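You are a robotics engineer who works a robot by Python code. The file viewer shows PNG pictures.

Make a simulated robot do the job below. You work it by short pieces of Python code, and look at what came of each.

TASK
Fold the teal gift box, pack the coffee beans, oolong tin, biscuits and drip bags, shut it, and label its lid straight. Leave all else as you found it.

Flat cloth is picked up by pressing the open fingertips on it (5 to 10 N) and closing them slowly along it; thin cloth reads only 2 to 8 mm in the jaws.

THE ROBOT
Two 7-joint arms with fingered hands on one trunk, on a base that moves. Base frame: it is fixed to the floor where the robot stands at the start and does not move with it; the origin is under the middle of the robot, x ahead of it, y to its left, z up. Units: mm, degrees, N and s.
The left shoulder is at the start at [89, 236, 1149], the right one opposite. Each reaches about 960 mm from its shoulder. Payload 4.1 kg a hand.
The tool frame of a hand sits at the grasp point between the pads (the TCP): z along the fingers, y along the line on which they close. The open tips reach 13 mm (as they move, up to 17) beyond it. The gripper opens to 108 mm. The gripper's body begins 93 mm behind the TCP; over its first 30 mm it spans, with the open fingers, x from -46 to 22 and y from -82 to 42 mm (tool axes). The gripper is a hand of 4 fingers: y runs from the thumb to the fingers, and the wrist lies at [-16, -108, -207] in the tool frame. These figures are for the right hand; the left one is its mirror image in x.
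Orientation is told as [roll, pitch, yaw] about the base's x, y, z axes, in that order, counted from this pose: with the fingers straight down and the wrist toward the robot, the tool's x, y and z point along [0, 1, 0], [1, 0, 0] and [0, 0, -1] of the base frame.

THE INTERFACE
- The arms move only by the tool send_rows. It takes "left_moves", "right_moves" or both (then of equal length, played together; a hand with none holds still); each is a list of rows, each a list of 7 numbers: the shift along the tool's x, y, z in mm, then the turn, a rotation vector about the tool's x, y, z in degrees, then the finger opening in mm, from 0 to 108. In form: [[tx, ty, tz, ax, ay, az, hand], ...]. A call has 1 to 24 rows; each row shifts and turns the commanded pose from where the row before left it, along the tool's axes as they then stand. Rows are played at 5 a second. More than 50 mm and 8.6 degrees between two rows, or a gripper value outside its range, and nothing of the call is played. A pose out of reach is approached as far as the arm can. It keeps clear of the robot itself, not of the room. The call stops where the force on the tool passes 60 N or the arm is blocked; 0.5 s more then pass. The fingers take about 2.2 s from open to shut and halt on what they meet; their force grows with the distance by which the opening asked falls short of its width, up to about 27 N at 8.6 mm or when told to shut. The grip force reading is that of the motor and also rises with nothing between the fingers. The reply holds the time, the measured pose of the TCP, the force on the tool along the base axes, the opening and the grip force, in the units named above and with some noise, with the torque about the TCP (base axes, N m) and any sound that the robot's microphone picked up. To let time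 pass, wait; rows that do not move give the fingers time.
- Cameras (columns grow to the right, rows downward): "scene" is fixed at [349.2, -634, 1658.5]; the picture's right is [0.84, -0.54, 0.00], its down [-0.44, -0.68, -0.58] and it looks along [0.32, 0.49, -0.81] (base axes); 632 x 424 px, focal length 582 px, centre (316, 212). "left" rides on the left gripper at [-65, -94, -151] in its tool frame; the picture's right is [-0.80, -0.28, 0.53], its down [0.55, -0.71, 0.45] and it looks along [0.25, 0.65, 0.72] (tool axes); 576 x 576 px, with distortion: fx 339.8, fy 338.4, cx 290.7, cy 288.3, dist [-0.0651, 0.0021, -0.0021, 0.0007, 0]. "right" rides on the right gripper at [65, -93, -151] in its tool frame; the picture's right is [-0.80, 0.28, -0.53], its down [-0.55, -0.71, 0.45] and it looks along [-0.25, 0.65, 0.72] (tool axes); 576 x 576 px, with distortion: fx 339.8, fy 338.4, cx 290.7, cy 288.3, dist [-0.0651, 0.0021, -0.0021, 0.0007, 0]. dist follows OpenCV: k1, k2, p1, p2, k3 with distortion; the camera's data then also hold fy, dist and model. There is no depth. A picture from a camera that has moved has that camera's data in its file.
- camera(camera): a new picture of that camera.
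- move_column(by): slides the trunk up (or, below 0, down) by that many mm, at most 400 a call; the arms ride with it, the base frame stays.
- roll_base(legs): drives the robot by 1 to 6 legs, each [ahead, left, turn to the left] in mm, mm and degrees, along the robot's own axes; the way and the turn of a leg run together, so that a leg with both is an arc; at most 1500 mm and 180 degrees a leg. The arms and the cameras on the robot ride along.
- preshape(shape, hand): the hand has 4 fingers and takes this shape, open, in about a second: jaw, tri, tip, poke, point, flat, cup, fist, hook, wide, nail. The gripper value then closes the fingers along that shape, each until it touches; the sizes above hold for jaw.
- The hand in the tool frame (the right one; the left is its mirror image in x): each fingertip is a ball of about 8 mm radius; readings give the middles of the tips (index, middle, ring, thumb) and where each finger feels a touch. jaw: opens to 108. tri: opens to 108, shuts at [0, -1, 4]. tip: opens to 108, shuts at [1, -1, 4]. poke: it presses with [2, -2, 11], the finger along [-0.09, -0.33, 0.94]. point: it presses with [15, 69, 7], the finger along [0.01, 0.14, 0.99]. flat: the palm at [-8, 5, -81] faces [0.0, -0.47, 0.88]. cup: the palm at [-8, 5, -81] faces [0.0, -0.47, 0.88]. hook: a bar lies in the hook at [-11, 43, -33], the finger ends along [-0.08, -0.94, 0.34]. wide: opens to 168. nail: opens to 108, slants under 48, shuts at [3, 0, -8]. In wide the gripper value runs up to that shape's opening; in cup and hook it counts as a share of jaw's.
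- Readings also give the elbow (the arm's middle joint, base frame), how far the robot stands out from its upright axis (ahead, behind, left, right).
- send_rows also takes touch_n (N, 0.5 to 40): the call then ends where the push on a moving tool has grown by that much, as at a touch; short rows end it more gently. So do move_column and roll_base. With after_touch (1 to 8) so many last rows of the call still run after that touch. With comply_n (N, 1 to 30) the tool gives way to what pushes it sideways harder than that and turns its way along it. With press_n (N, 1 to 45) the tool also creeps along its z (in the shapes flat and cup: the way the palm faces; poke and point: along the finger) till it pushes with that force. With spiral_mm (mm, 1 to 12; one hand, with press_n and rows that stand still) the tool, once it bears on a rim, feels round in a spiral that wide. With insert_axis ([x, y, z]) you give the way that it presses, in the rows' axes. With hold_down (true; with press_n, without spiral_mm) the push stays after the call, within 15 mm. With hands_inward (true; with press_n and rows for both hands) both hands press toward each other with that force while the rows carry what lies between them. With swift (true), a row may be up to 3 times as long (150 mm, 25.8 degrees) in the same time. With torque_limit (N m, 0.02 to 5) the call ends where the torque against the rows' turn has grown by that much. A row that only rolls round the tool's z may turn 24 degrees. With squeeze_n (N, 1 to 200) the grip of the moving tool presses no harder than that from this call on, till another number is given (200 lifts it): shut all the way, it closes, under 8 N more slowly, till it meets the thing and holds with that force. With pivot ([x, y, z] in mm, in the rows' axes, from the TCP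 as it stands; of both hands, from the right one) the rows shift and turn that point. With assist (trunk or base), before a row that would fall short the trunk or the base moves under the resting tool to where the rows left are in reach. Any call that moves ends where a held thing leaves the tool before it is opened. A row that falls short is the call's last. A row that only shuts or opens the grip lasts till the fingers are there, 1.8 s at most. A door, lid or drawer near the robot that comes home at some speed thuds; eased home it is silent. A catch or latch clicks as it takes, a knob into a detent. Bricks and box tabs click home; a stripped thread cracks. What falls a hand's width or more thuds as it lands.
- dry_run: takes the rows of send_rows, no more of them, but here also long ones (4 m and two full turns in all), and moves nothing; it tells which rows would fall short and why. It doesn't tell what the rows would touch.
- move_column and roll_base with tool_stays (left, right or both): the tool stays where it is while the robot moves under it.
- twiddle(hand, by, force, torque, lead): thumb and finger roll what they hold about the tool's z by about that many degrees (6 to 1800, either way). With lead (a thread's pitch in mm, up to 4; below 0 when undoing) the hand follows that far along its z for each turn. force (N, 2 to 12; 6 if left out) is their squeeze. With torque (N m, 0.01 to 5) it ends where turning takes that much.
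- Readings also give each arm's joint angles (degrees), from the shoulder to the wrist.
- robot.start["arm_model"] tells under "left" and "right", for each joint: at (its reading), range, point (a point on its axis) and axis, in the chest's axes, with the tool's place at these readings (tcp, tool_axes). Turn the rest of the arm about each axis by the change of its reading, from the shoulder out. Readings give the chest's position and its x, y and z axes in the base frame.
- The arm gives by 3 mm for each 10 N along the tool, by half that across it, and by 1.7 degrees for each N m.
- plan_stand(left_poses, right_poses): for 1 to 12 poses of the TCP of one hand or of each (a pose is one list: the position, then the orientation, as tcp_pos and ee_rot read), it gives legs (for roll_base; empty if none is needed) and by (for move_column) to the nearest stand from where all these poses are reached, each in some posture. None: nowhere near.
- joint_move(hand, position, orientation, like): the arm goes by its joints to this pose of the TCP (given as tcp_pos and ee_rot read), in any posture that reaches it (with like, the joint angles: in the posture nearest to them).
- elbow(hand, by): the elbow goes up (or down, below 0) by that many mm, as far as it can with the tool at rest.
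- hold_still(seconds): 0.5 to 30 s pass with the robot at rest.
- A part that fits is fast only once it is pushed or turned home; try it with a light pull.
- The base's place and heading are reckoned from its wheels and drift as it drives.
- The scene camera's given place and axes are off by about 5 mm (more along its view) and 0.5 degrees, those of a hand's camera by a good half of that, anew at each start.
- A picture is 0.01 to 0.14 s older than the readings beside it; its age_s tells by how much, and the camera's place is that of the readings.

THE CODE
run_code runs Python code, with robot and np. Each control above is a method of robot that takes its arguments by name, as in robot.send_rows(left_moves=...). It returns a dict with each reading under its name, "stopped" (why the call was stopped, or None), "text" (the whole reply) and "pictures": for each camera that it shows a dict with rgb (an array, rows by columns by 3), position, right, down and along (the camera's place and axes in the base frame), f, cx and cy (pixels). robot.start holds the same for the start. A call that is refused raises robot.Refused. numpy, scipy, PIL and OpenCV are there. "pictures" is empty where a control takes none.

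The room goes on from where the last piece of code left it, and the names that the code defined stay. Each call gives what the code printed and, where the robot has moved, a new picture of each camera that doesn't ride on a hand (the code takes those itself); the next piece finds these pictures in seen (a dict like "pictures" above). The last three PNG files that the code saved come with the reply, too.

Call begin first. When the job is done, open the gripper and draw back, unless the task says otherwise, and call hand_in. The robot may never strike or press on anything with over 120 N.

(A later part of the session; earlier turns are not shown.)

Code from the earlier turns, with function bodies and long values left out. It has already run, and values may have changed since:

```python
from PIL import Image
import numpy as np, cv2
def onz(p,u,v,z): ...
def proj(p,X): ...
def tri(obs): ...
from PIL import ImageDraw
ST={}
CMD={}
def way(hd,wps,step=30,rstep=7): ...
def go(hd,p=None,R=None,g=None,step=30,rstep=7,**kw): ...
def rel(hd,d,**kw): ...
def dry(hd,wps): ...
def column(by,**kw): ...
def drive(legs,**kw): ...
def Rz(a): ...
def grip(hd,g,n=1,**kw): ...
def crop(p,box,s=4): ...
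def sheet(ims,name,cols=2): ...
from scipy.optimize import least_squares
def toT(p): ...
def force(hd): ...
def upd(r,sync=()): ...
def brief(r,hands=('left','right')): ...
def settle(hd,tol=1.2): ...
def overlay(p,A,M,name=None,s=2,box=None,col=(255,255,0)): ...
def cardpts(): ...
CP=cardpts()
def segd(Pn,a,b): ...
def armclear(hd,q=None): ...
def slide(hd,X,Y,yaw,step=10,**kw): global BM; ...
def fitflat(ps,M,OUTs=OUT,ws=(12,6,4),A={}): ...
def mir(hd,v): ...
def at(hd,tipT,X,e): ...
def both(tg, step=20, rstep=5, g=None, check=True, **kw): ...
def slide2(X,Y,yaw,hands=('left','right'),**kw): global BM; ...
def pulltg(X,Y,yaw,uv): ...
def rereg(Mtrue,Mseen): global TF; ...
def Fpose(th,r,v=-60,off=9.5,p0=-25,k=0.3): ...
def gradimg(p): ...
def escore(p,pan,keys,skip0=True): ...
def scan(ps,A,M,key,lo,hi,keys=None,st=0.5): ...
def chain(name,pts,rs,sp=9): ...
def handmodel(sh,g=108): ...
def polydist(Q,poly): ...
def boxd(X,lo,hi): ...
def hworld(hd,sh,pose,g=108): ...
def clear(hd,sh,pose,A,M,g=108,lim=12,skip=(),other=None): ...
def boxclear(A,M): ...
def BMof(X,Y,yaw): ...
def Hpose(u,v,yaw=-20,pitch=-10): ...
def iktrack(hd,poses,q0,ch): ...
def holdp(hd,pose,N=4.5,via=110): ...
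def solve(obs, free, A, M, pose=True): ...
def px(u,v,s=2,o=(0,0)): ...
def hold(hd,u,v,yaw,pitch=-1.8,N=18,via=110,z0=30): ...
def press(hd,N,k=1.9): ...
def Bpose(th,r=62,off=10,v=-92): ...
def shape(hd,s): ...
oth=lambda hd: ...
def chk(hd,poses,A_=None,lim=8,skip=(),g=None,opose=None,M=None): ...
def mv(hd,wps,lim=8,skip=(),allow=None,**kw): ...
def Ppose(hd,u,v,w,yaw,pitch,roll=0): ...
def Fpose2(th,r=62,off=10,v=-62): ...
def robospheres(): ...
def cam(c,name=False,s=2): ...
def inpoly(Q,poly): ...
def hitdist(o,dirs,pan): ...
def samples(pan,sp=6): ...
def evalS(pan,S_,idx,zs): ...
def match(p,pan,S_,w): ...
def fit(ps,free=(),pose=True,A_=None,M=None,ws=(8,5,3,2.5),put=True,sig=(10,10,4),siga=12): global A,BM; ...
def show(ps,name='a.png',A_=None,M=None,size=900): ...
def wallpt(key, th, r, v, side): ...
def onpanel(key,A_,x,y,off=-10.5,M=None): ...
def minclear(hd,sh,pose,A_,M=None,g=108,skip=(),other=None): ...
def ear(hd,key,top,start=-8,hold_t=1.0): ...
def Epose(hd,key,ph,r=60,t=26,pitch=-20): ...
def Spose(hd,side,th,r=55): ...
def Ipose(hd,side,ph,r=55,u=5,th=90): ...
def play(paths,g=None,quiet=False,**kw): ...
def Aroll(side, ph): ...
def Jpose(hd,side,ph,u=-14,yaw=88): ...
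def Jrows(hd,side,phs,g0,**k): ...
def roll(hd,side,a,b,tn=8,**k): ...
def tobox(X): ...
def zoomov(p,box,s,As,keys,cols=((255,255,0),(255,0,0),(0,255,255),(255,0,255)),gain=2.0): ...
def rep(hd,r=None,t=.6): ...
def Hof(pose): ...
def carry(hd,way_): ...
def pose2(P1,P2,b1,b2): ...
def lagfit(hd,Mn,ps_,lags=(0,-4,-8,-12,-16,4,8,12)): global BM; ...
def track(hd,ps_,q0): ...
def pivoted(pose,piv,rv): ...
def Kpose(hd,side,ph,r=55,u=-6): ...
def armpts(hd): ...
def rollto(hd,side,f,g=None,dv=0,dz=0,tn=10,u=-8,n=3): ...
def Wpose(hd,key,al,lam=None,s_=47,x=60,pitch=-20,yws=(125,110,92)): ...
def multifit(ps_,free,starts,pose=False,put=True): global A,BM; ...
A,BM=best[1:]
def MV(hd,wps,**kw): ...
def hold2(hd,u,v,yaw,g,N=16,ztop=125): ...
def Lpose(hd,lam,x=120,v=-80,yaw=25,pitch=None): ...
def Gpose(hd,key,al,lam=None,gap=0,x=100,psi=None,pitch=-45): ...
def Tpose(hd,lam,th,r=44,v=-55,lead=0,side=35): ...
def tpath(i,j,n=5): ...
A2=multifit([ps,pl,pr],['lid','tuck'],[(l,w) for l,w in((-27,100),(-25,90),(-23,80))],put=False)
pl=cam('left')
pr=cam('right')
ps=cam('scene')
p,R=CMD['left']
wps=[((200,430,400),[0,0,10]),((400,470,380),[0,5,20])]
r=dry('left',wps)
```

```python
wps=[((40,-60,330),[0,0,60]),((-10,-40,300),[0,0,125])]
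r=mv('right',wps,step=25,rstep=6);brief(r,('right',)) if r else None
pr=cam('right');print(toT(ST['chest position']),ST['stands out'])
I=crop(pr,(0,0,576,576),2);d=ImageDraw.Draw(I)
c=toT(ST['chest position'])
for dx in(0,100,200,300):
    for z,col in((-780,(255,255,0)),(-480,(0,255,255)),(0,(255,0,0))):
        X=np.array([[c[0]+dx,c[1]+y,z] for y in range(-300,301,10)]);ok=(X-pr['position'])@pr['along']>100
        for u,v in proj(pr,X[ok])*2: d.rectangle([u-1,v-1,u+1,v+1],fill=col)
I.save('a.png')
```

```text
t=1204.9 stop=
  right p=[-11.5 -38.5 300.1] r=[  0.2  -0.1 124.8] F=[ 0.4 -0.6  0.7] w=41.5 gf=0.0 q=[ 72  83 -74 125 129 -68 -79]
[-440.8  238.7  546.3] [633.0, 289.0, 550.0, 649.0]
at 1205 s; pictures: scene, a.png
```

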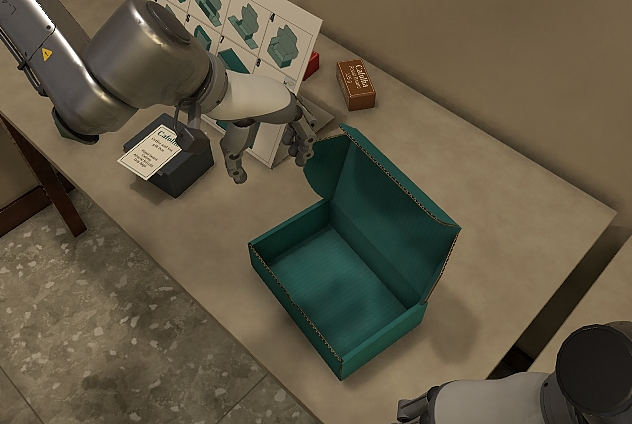

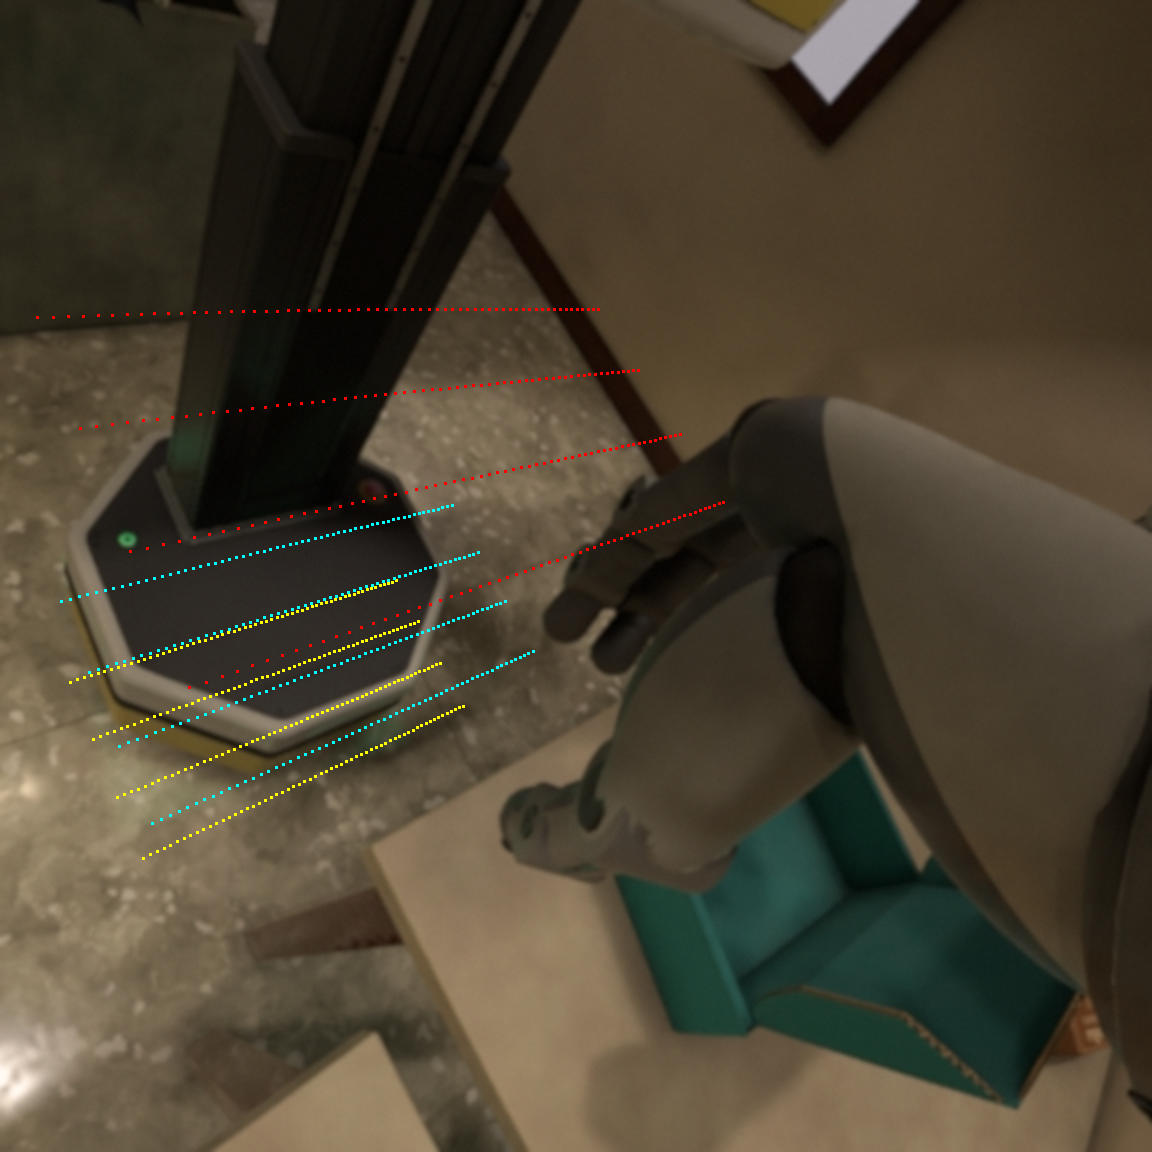

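```python
MV('right',[((20,-80,380),[0,0,60]),((20,-150,420),[0,0,15])],step=30,rstep=7)
MV('left',[((90,380,430),[0,5,-10])],step=30)
print(toT(ST['left_elbow']),toT(ST['right_elbow']))
r=drive([[60,280,0],[170,20,0]]);print(toT(ST['chest position']))
pl=cam('left');pr=cam('right');ps=cam('scene');sheet([crop(pl,(0,0,576,576),1.6),crop(pr,(0,0,576,576),1.6)],'a.png',2)
```

```text
[-109.4  734.2  711.6] [-380.5 -347.3  715.6]
t=1213.9 stop=
  left p=[318.9 674.  431.1] r=[  0.1   5.1 -10.5] F=[0.5 0.1 0.7] w=62.5 gf=0.1 q=[102  72 -94 141  67 -67  88]
  right p=[249.7 144.4 419.5] r=[ 0.2  0.  14.8] F=[-0.3  0.5 -0.4] w=41.5 gf=0.1 q=[ 37 117 -42 144  75 -38  47]
[187.1, -92.7, 12.1] [197.6, -91.5, 1332.4]
[-212.5  530.5  551.9]
at 1214 s; pictures: scene, a.png
```

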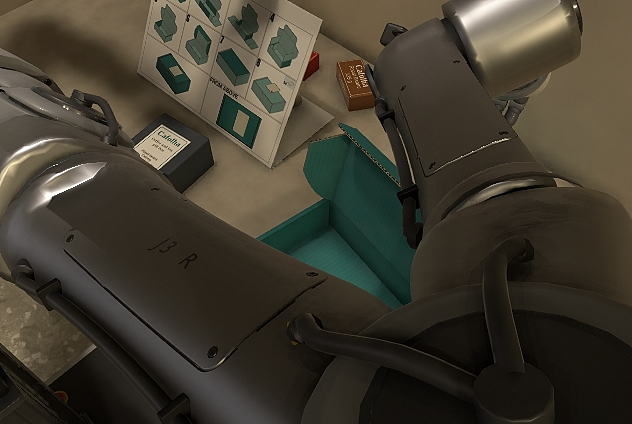

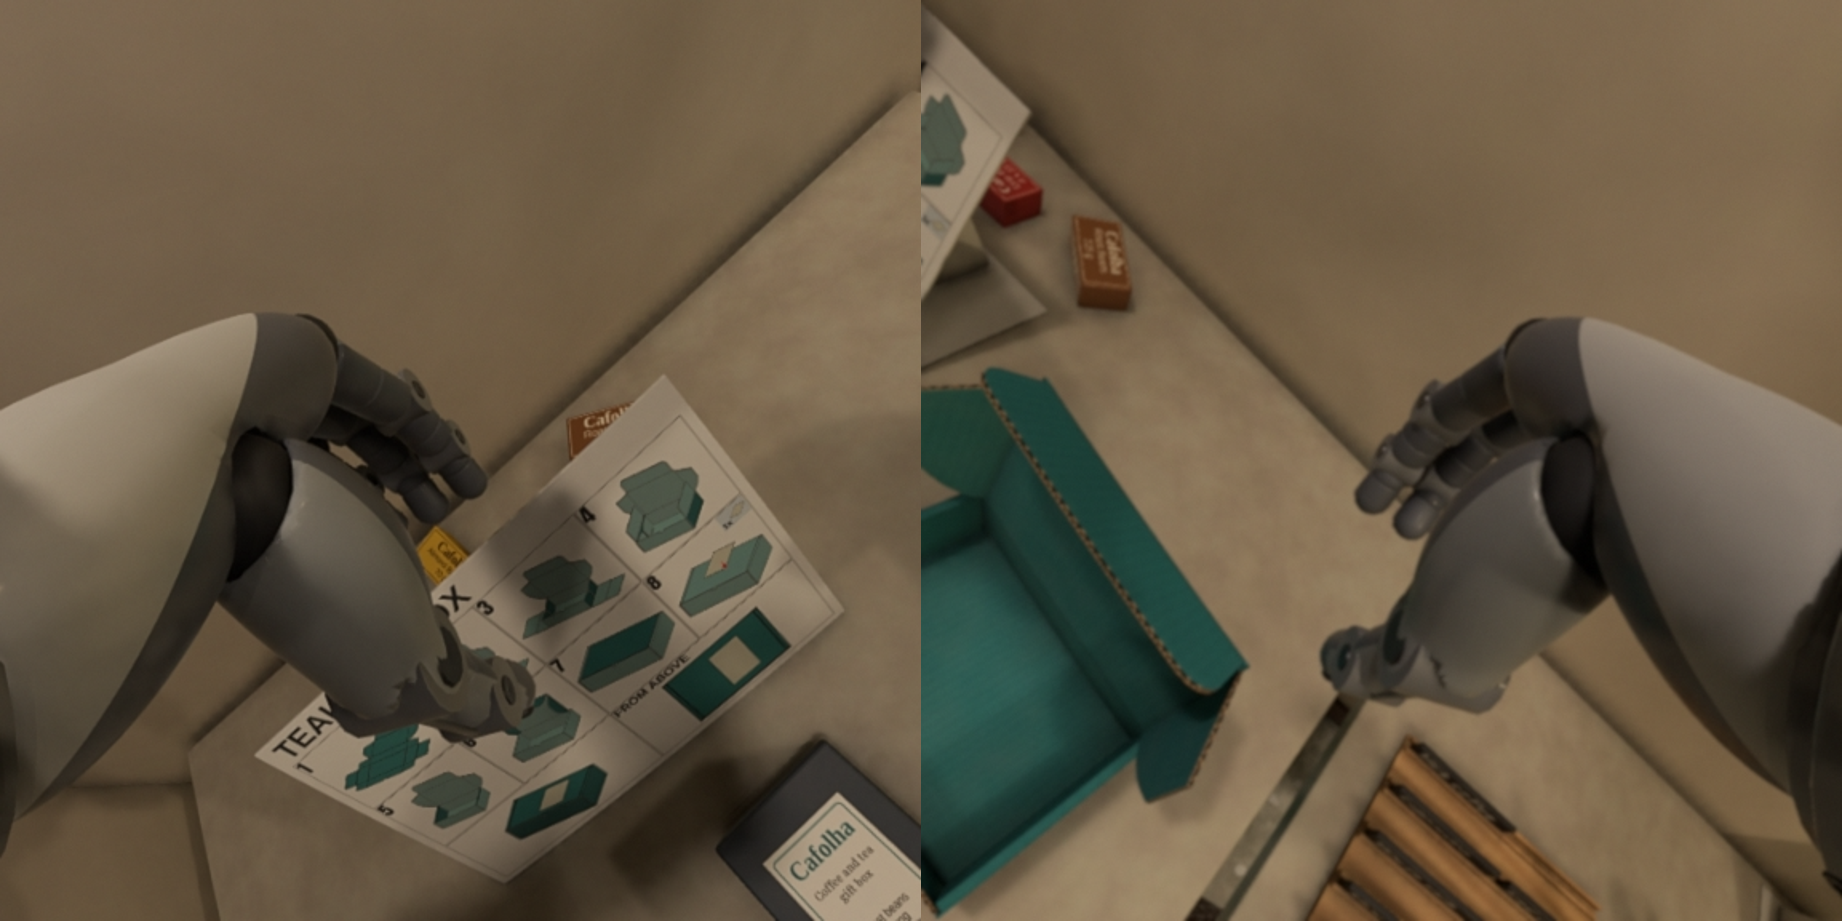

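```python
print(toT([349.2,-634,1658.5]),toT(ST['right_elbow']),toT(ST['left_elbow']))
r=upd(robot.elbow(hand='right',by=-300),('right',));brief(r,('right',));print(toT(ST['right_elbow']))
pl=cam('left');pr=cam('right');ps=cam('scene')
_,Ms=fit([ps],[],put=False);_,Mr_=fit([pr],[],put=False,ws=(14,10,6,3,2.5));show([ps,pr],'a.png')
```

```text
[-185.4  -32.1  878. ] [-150.4  -57.2  716.2] [ 122.3 1030.   709.2]
t=1214.6 stop=
  right p=[246.6 144.6 420. ] r=[ 0.1 -0.1 14.8] F=[-0.5 -0.3  0.2] w=41.5 gf=0.0 q=[ 37 117 -42 144  75 -38  47]
  > right hand out of reach, approached as far as the arm can: row 1
[-150.7  -59.4  714.5]
fit [170.9 260.3  -7.4] {} [55] med 0.51
fit [163.5 263.6 -10.8] {} [160] med 0.36
at 1215 s; pictures: scene, a.png
```

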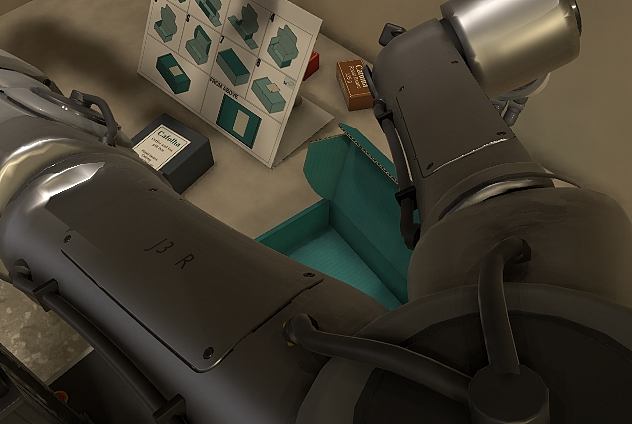

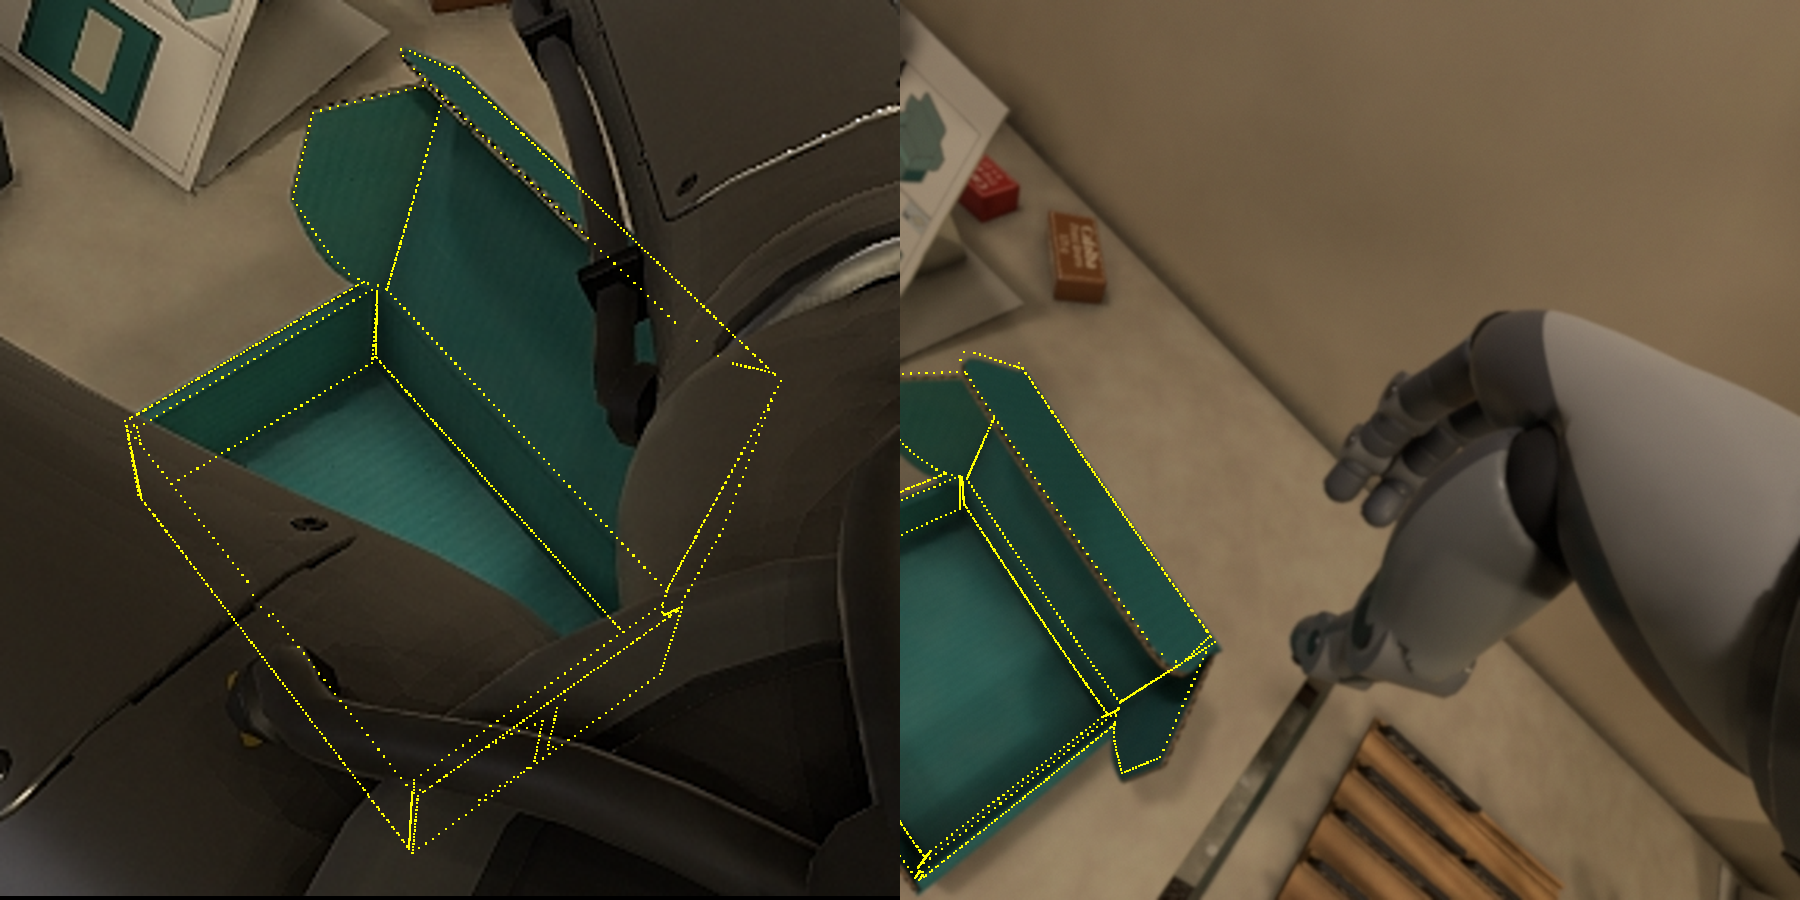

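```python
MV('right',[((430,300,340),[0,0,20])],step=25)
r=upd(robot.elbow(hand='right',by=-120),('right',));print(toT(ST['right_elbow']))
MV('left',[((530,720,370),[0,12,0])],step=25);print(toT(ST['left_elbow']));settle('left')
Pa=cam('left');Pr=cam('right');ps=cam('scene')
MV('left',[((550,610,350),[0,12,10])],step=25);settle('left');Pb=cam('left')
MV('left',[((545,900,370),[0,12,-10])],step=25);settle('left');Pc=cam('left')
sheet([crop(p,(0,0,576,576),1.6) for p in(Pa,Pr,Pb,Pc)],'a.png',2)
```

```text
[103.3  52.2 382.2]
[201.8 952.  665.5]
at 1232 s; pictures: scene, a.png
```

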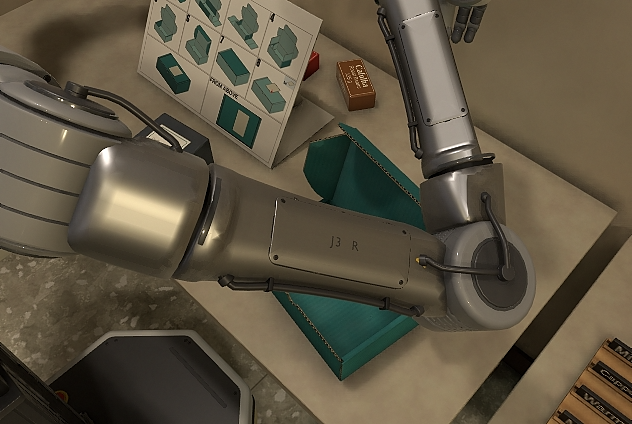

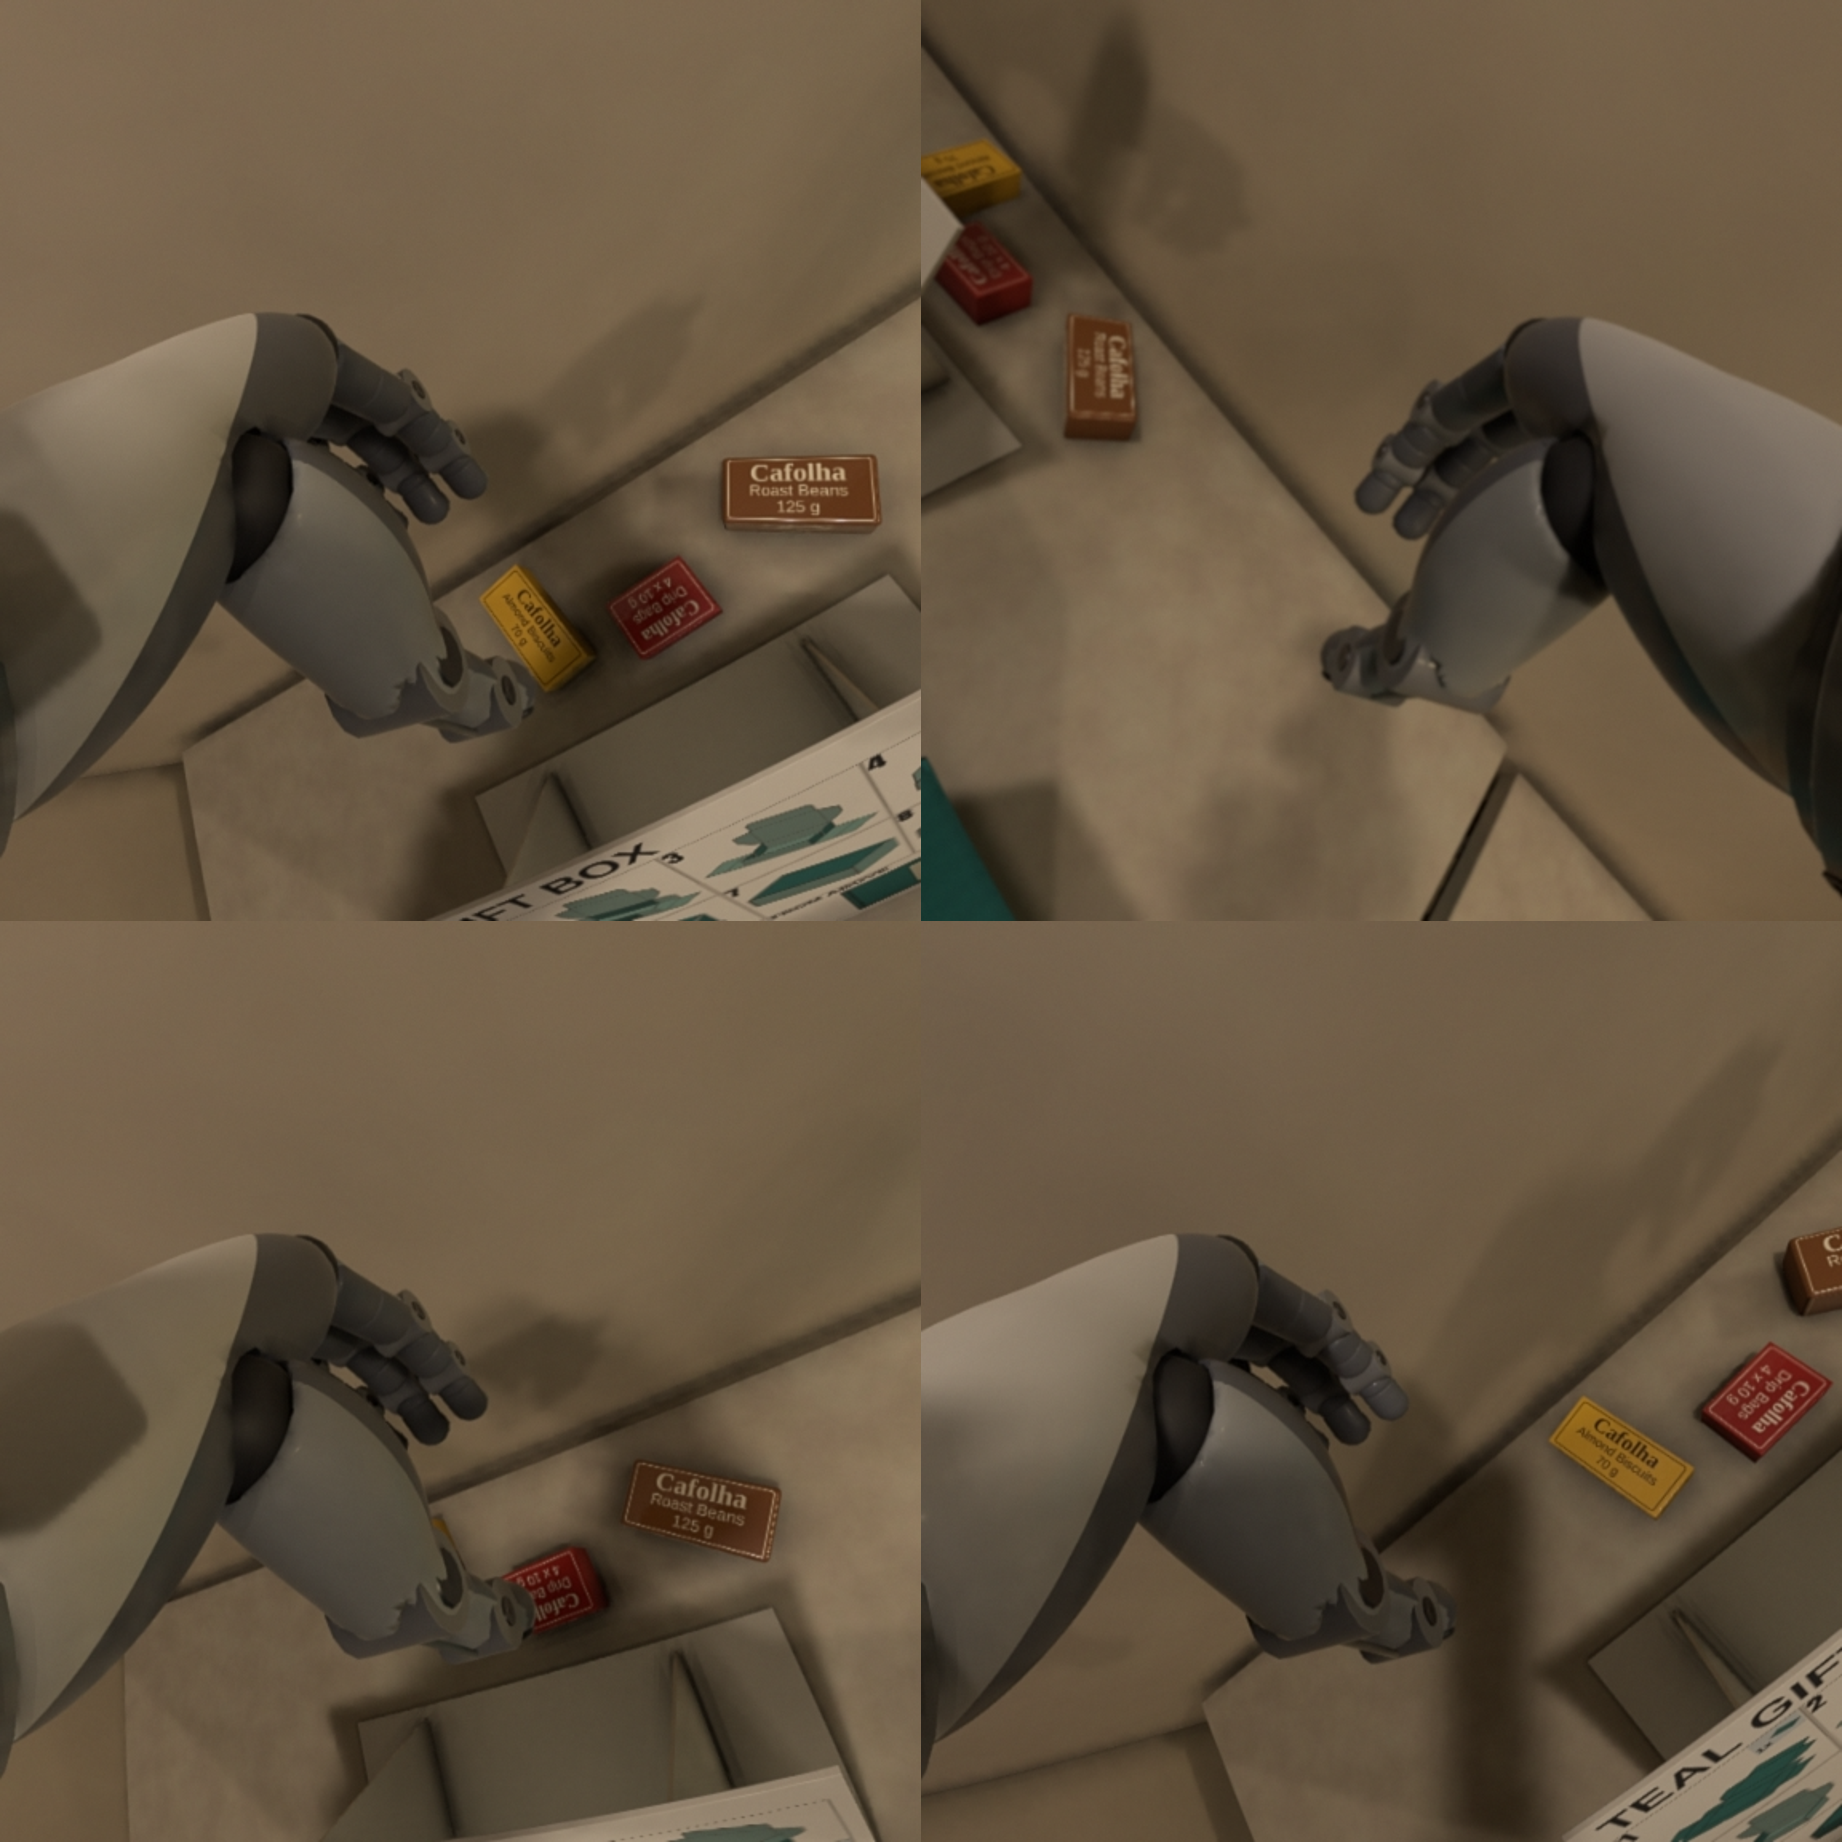

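```python
import cv2
from scipy.spatial import ConvexHull
def cub(x):
    cx,cy,yw,l,w,hh=x[:6];z0=x[6] if len(x)>6 else 0;Rm=Rz(yw)
    return np.array([np.array([cx,cy,z0])+Rm@[a*l/2,b*w/2,c*hh] for c in(1,0) for a,b in((1,1),(1,-1),(-1,-1),(-1,1))])
def cubdraw(p,xs,box,s,gain=1.5):
    I=crop(p,box,s);I=Image.fromarray(np.clip(np.array(I).astype(float)*gain,0,255).astype(np.uint8));d=ImageDraw.Draw(I)
    for x in xs:
        V=cub(x)
        for i,j in((0,1),(1,2),(2,3),(3,0),(4,5),(5,6),(6,7),(7,4),(0,4),(1,5),(2,6),(3,7)):
            for u,v in(proj(p,np.linspace(V[i],V[j],14))+.5-box[:2])*s: d.rectangle([u-.7,v-.7,u+.7,v+.7],fill=(0,255,255))
    return I
def cubshow(ps_,xs,name='a.png',size=600,m=14):
    ims=[]
    for p in ps_:
        uv=proj(p,np.vstack([cub(x) for x in xs]));c=(uv.min(0)+uv.max(0))/2;r=max(np.ptp(uv,axis=0))/2+m
        box=(int(c[0]-r),int(c[1]-r),int(c[0]-r)+int(2*r),int(c[1]-r)+int(2*r));ims.append(cubdraw(p,xs,box,size/(box[2]-box[0])))
    if name: sheet(ims,name,min(3,len(ims)))
    return ims
def satmask(p):
    f=cv2.GaussianBlur(p['rgb'].astype(np.float32),(0,0),.7);return (f.max(2)-f.min(2))/(f.max(2)+3)
def cubfit(ps_,x0,thr=.55,free=(0,1,2,3,4,5),pad=7,maskf=None):
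    x=np.array(x0,float);free=list(free)
    for it,pd in enumerate((pad,4,3)):
        obs=[]
        for p in ps_:
            uv=proj(p,cub(x));Hh=uv[ConvexHull(uv).vertices];roi=np.zeros(p['rgb'].shape[:2],np.uint8);cv2.fillConvexPoly(roi,np.round(Hh).astype(np.int32),1)
            core=cv2.erode(roi,np.ones((2*pd+1,)*2,np.uint8));roi=cv2.dilate(roi,np.ones((2*pd+1,)*2,np.uint8))
            m=(((satmask(p)>thr) if maskf is None else maskf(p))&(roi>0)).astype(np.uint8)|core;m=cv2.morphologyEx(m,cv2.MORPH_CLOSE,np.ones((5,5),np.uint8))
            c=max(cv2.findContours(m,cv2.RETR_EXTERNAL,cv2.CHAIN_APPROX_NONE)[0],key=len)[:,0].astype(float)
            c=c[(c>2).all(1)&(c[:,0]<m.shape[1]-3)&(c[:,1]<m.shape[0]-3)];obs.append(c)
        def res(y):
            z=x.copy();z[free]=y;out=[]
            for p,c in zip(ps_,obs):
                eq=ConvexHull(proj(p,cub(z))).equations;out.append((c@eq[:,:2].T+eq[:,2]).max(1)+.5)
            return np.concatenate(out)
        s=least_squares(res,x[free],loss='cauchy',f_scale=1.);x[free]=s.x
    print(x.round(1),'med',np.median(abs(s.fun)).round(2));return x
def t2(p1,a,p2,b,o1=(0,0),o2=(0,0)): 
    return tri([(p1,(a[0]-o1[0])/1.6-.5,(a[1]-o1[1])/1.6-.5),(p2,(b[0]-o2[0])/1.6-.5,(b[1]-o2[1])/1.6-.5)])
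for a,b in zip([(724,459),(877,456),(882,521),(725,521)],[(637,1460),(782,1487),(770,1561),(624,1521)]): print(t2(Pa,a,Pb,b,o2=(0,921)))
for a,b in zip([(680,558),(721,607),(647,658),(610,608),(516,567),(585,653),(546,690),(480,600),(475,795)],[(1771,1343),(1832,1385),(1757,1459),(1706,1410),(1583,1397),(1694,1468),(1660,1518),(1549,1441),(1588,1663)]): print(t2(Pa,a,Pc,b,o2=(921,921)))
print('foot',t2(Pa,(890,575),Pb,(773,1609),o2=(0,921)),onz(Pa,890/1.6,575/1.6,2),onz(Pa,475/1.6,795/1.6,2),'cardTR',onz(Pb,838/1.6,(1766-921)/1.6,265))
```

```text
(array([613.4, 591.4,  39.3]), [1.1, 1.1])
(array([552.2, 496.5,  34.7]), [0.7, 0.7])
(array([505.9, 528.1,  45. ]), [1.2, 1.2])
(array([569.2, 621.1,  32.7]), [0.5, 0.5])
(array([561.3, 669.9,  34.2]), [0.2, 0.2])
(array([509.4, 664. ,  26.6]), [1.7, 1.7])
(array([503.4, 742.2,  11.1]), [0.8, 0.8])
(array([554.2, 744.9,  34.7]), [0.3, 0.3])
(array([632.8, 807.5,  30.7]), [0.0, 0.0])
(array([528.5, 785.1,  32.4]), [2.1, 2.1])
(array([515.6, 832.6,  35. ]), [2.4, 2.4])
(array([623. , 857.2,  29.9]), [0.1, 0.1])
(array([462.4, 961.1,  -3.8]), [1.9, 1.9])
foot (array([470.9, 539.8,   5.7]), [0.6, 0.6]) [470.7 539.1   2. ] [463.4 957.1   2. ] cardTR [432.2 539.5 265. ]
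at 1232 s; pictures: none, as the robot has not moved
```

```python
G={}
G['beans']=cubfit([Pa,Pb,Pr],[560,559,56,112,54,37],thr=.58)
G['drip']=cubfit([Pa,Pc,Pr],[532,706,95,76,52,37],thr=.6)
G['bisc']=cubfit([Pa,Pc],[574,820,12,106,49,31],thr=.62)
ims=[]
for k,ps_ in(('beans',[Pa,Pb,Pr]),('drip',[Pa,Pc,Pr]),('bisc',[Pa,Pc,Pr])): ims+=cubshow(ps_,[G[k]],None,520)
sheet(ims,'a.png',3)
```

```text
[562.2 559.3  56.3 113.6  47.9  35.4] med 0.68
[532.8 706.4  94.   77.7  55.5  35.9] med 0.61
[574.8 820.8  11.4 111.3  51.6  29.3] med 0.36
at 1232 s; pictures: a.png
```

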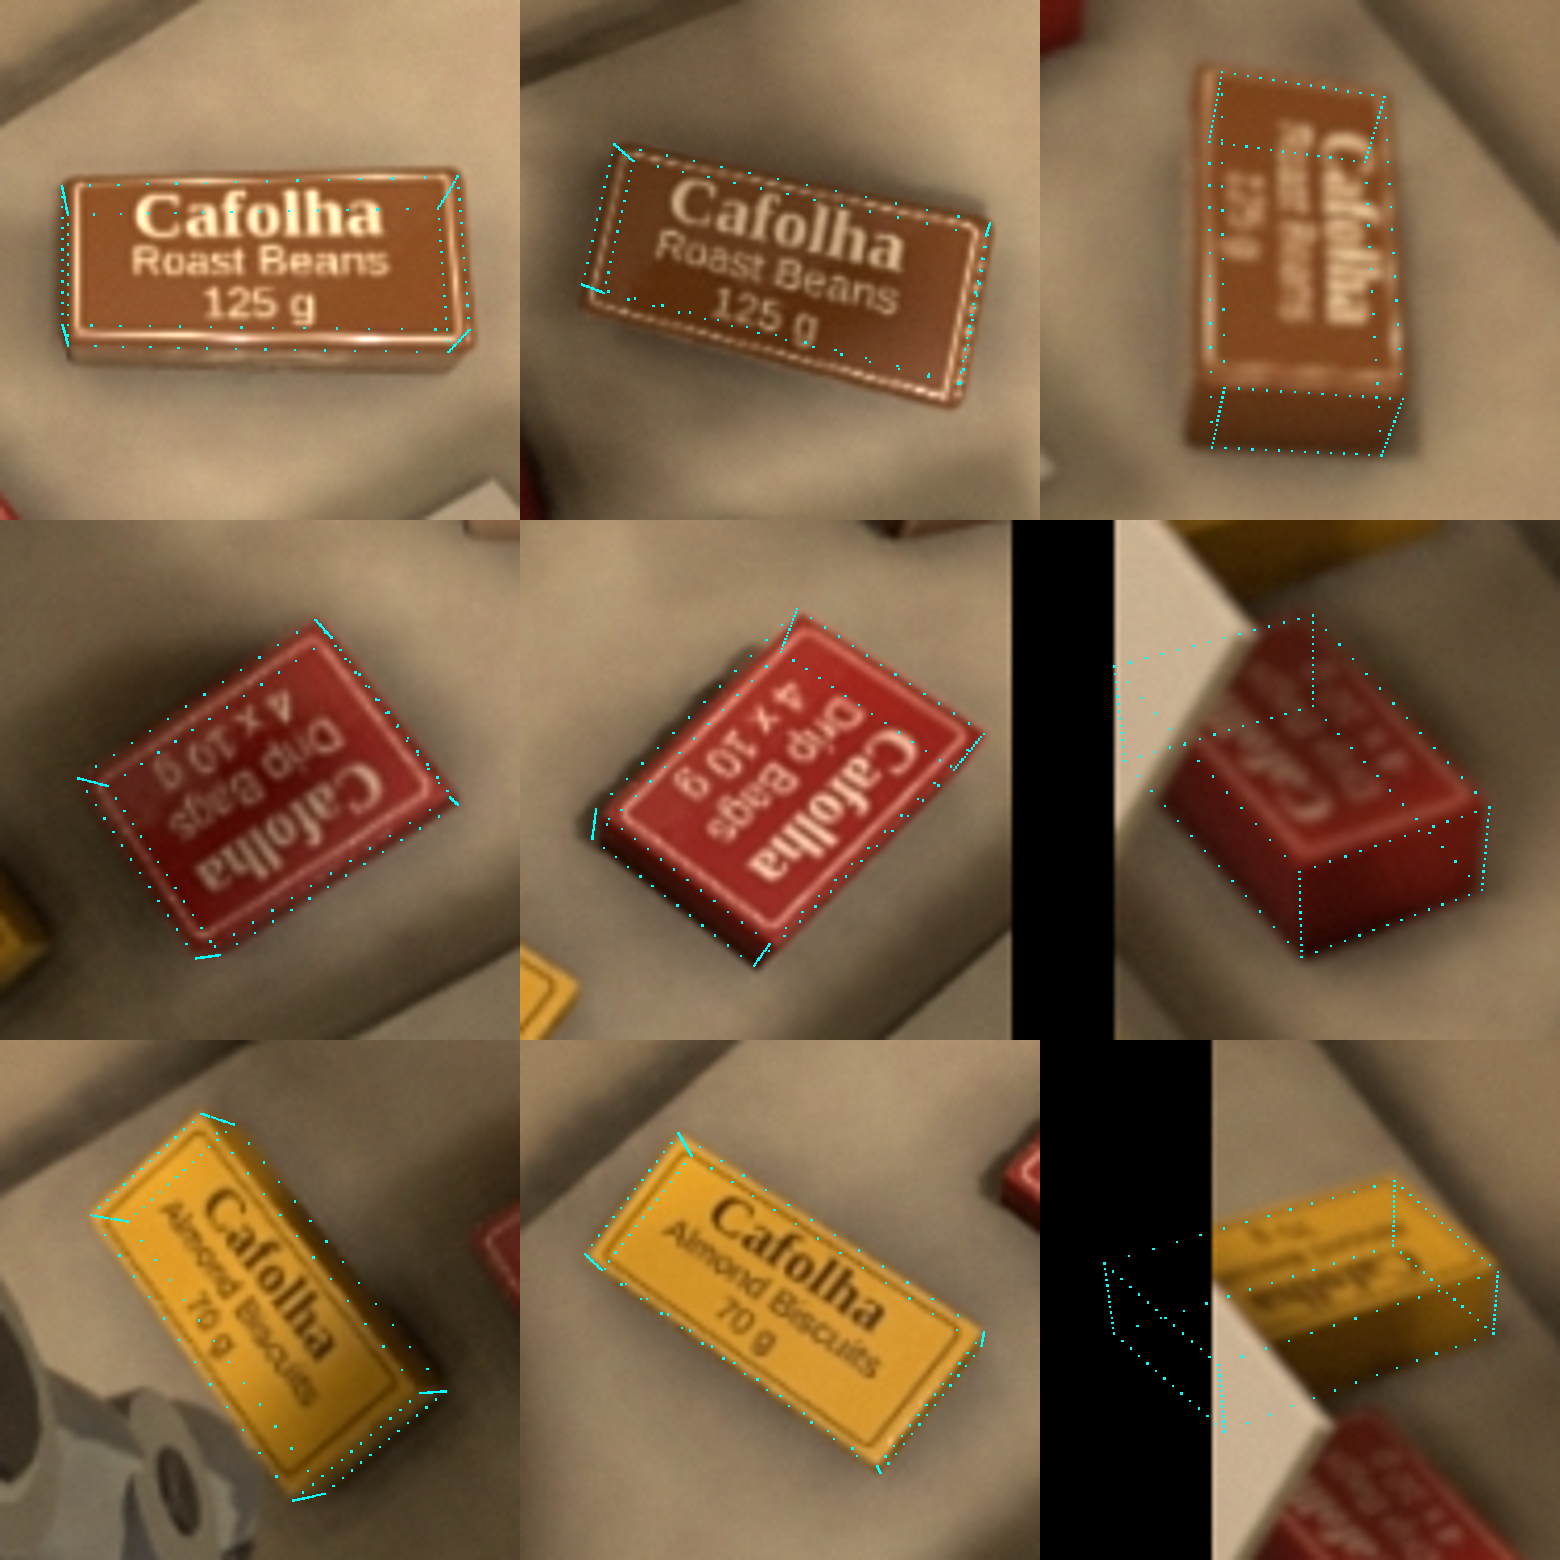

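```python
G['beans']=np.array([560,559.5,56.3,116,56,36.]);G['drip']=np.array([532.5,706,94,76,54,36.]);G['bisc']=np.array([574.8,820.8,11.4,110,50,29.5])
ims=[]
for p in(Pa,Pb,Pc,Pr):
    I=crop(p,(0,0,576,576),1.6);I=Image.fromarray(np.clip(np.array(I)*1.4,0,255).astype(np.uint8));d=ImageDraw.Draw(I)
    X=np.vstack([CP,[[655,y,0] for y in range(0,1500,20)],[[672,y,0] for y in range(0,1500,40)]]);ok=((X-p['position'])@p['along'])/np.linalg.norm(X-p['position'],axis=1)>.55
    for u,v in (proj(p,X[ok])+.5)*1.6: d.rectangle([u-1,v-1,u+1,v+1],fill=(255,255,0))
    ims.append(I)
sheet(ims,'a.png',2)
print(t2(Pa,(803,640),Pb,(677,1653),o2=(0,921)),t2(Pa,(551,775),Pc,(1678,1612),o2=(921,921)))
```

```text
(array([458.6, 623.4,   1.7]), [1.2, 1.2]) (array([451.8, 873.3,   7.7]), [0.9, 0.9])
at 1232 s; pictures: a.png
```

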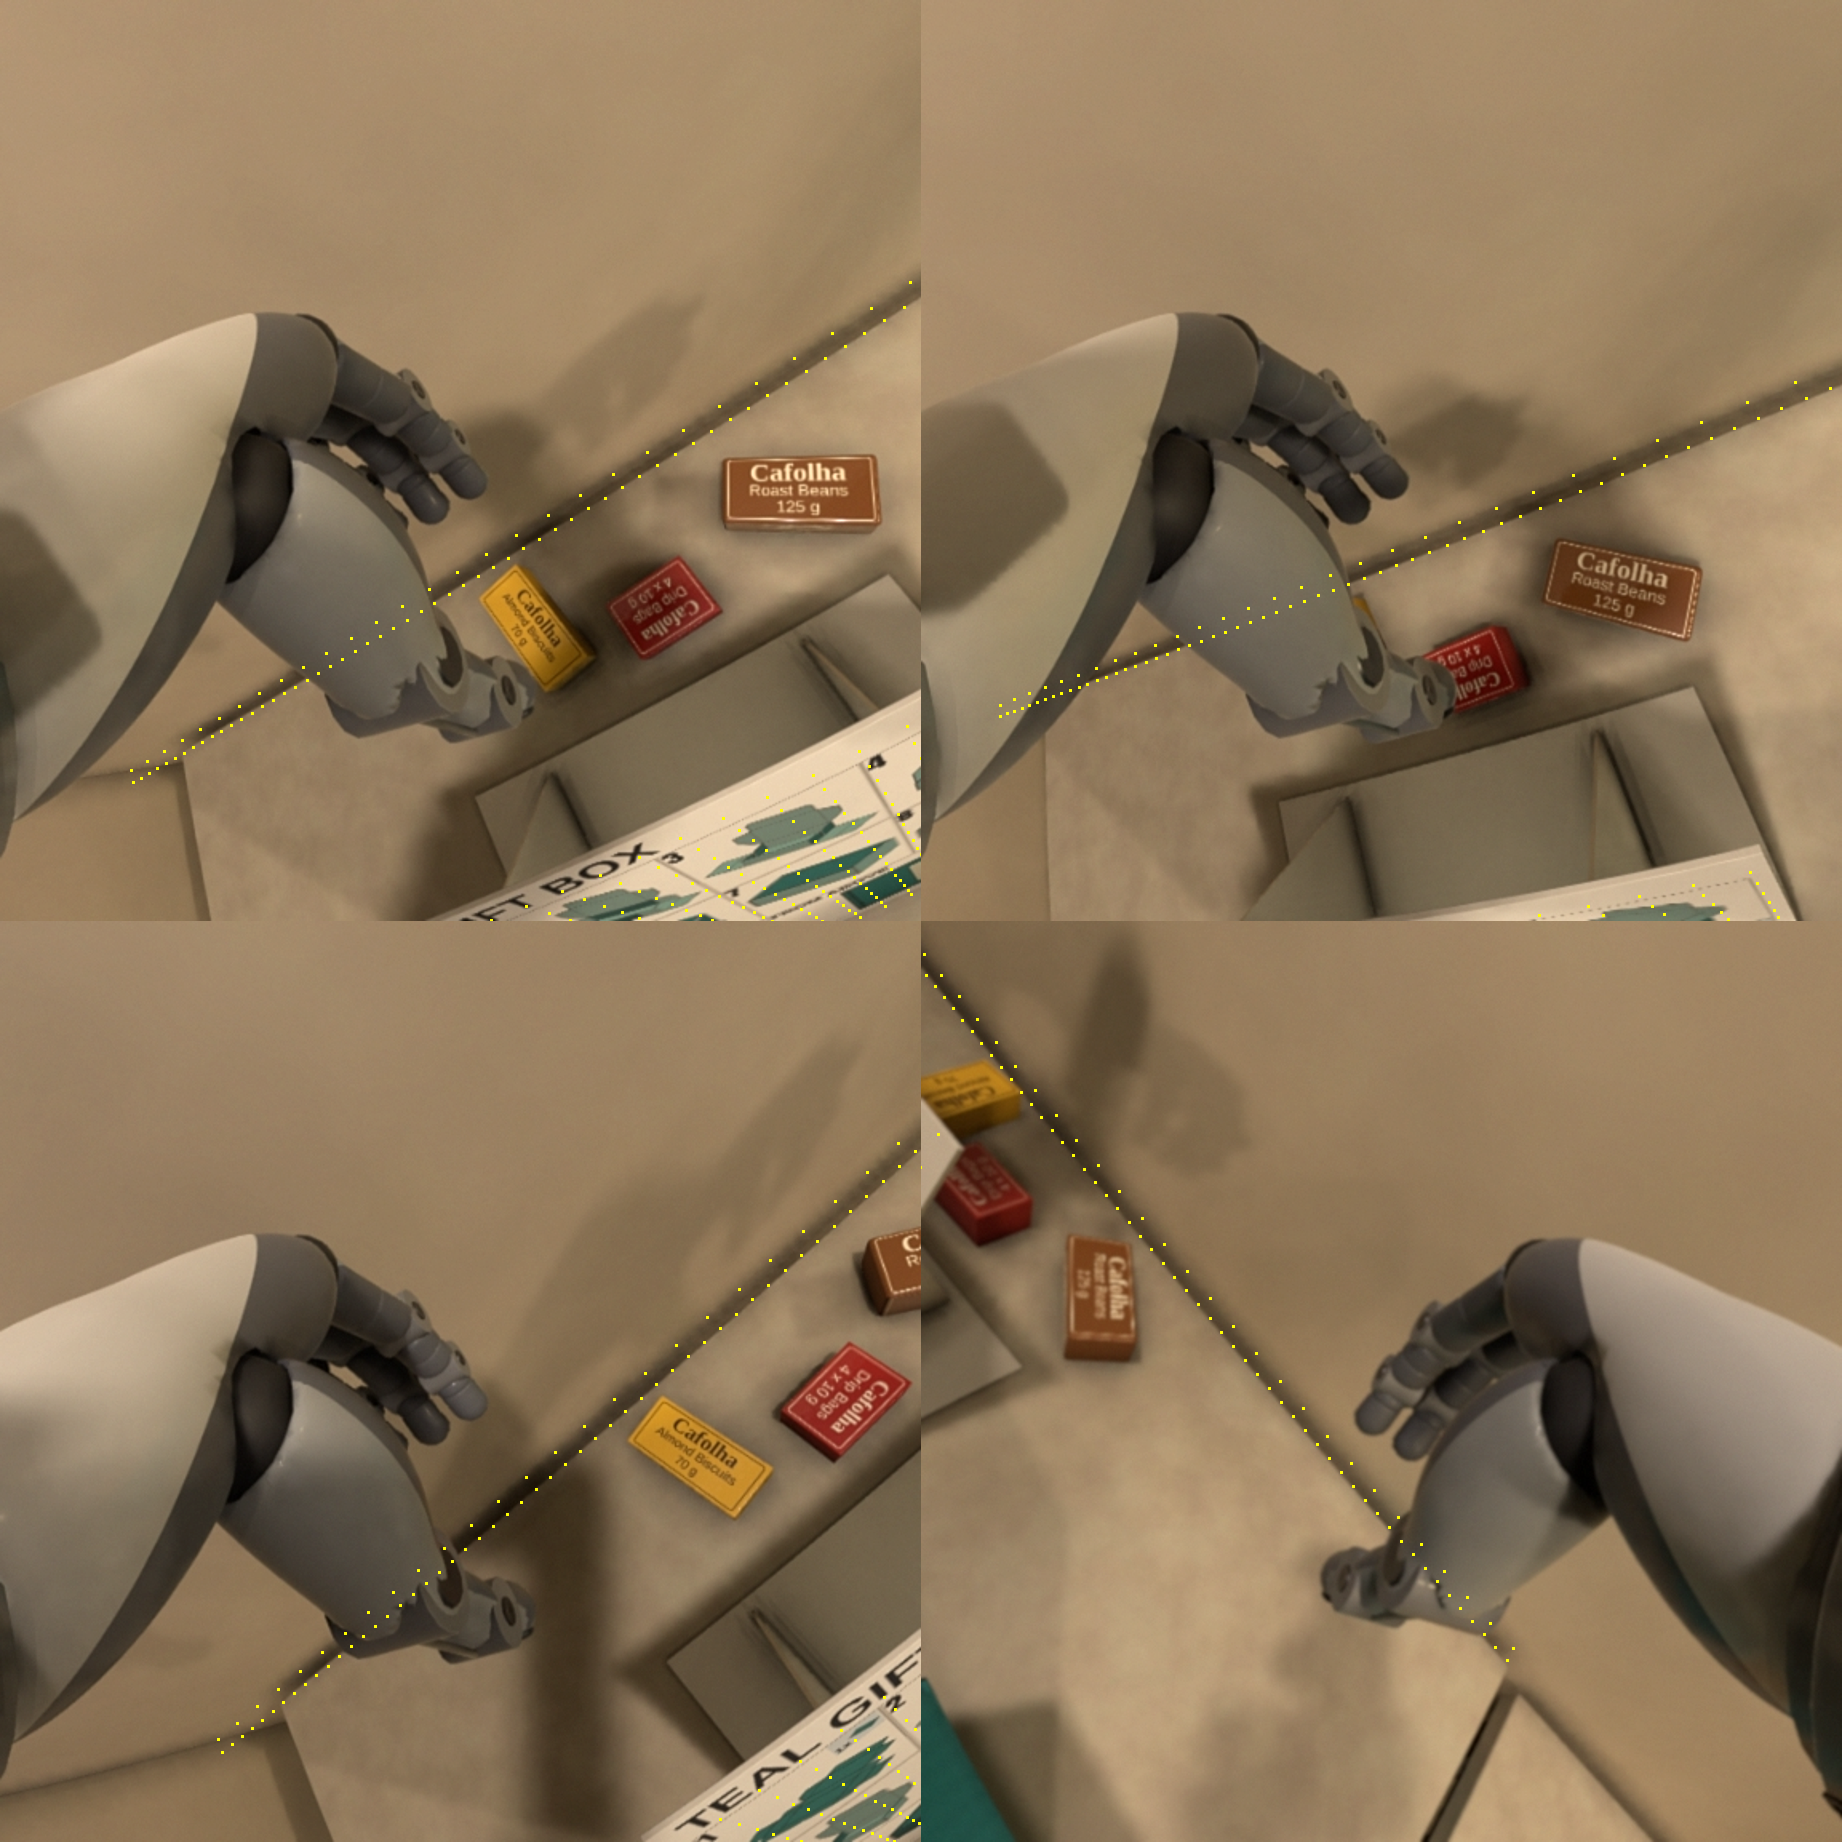

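```python
TRc=tri([(Pb,838/1.6-.5,845/1.6-.5),(Pr,42/1.6-.5,226/1.6-.5),(ps,322,19)]);print(TRc)
zt=TRc[0][2]
print(onz(Pc,(1567-921)/1.6,(1835-921)/1.6,zt),onz(Pc,(1841-921)/1.6,(1629-921)/1.6,zt),onz(Pa,428/1.6,920/1.6,zt),onz(Pa,920/1.6,689/1.6,zt),onz(ps,272,167,0),onz(ps,137,70,0))
```

```text
(array([431.4, 540.4, 262.9]), [0.9, 1.8, 2.6])
[421.6 955.2 262.9] [425.6 818.1 262.9] [424.9 859.6 262.9] [431.  613.8 262.9] [287.5 541.3   0. ] [276.6 965.7   0. ]
at 1232 s; pictures: none, as the robot has not moved
```

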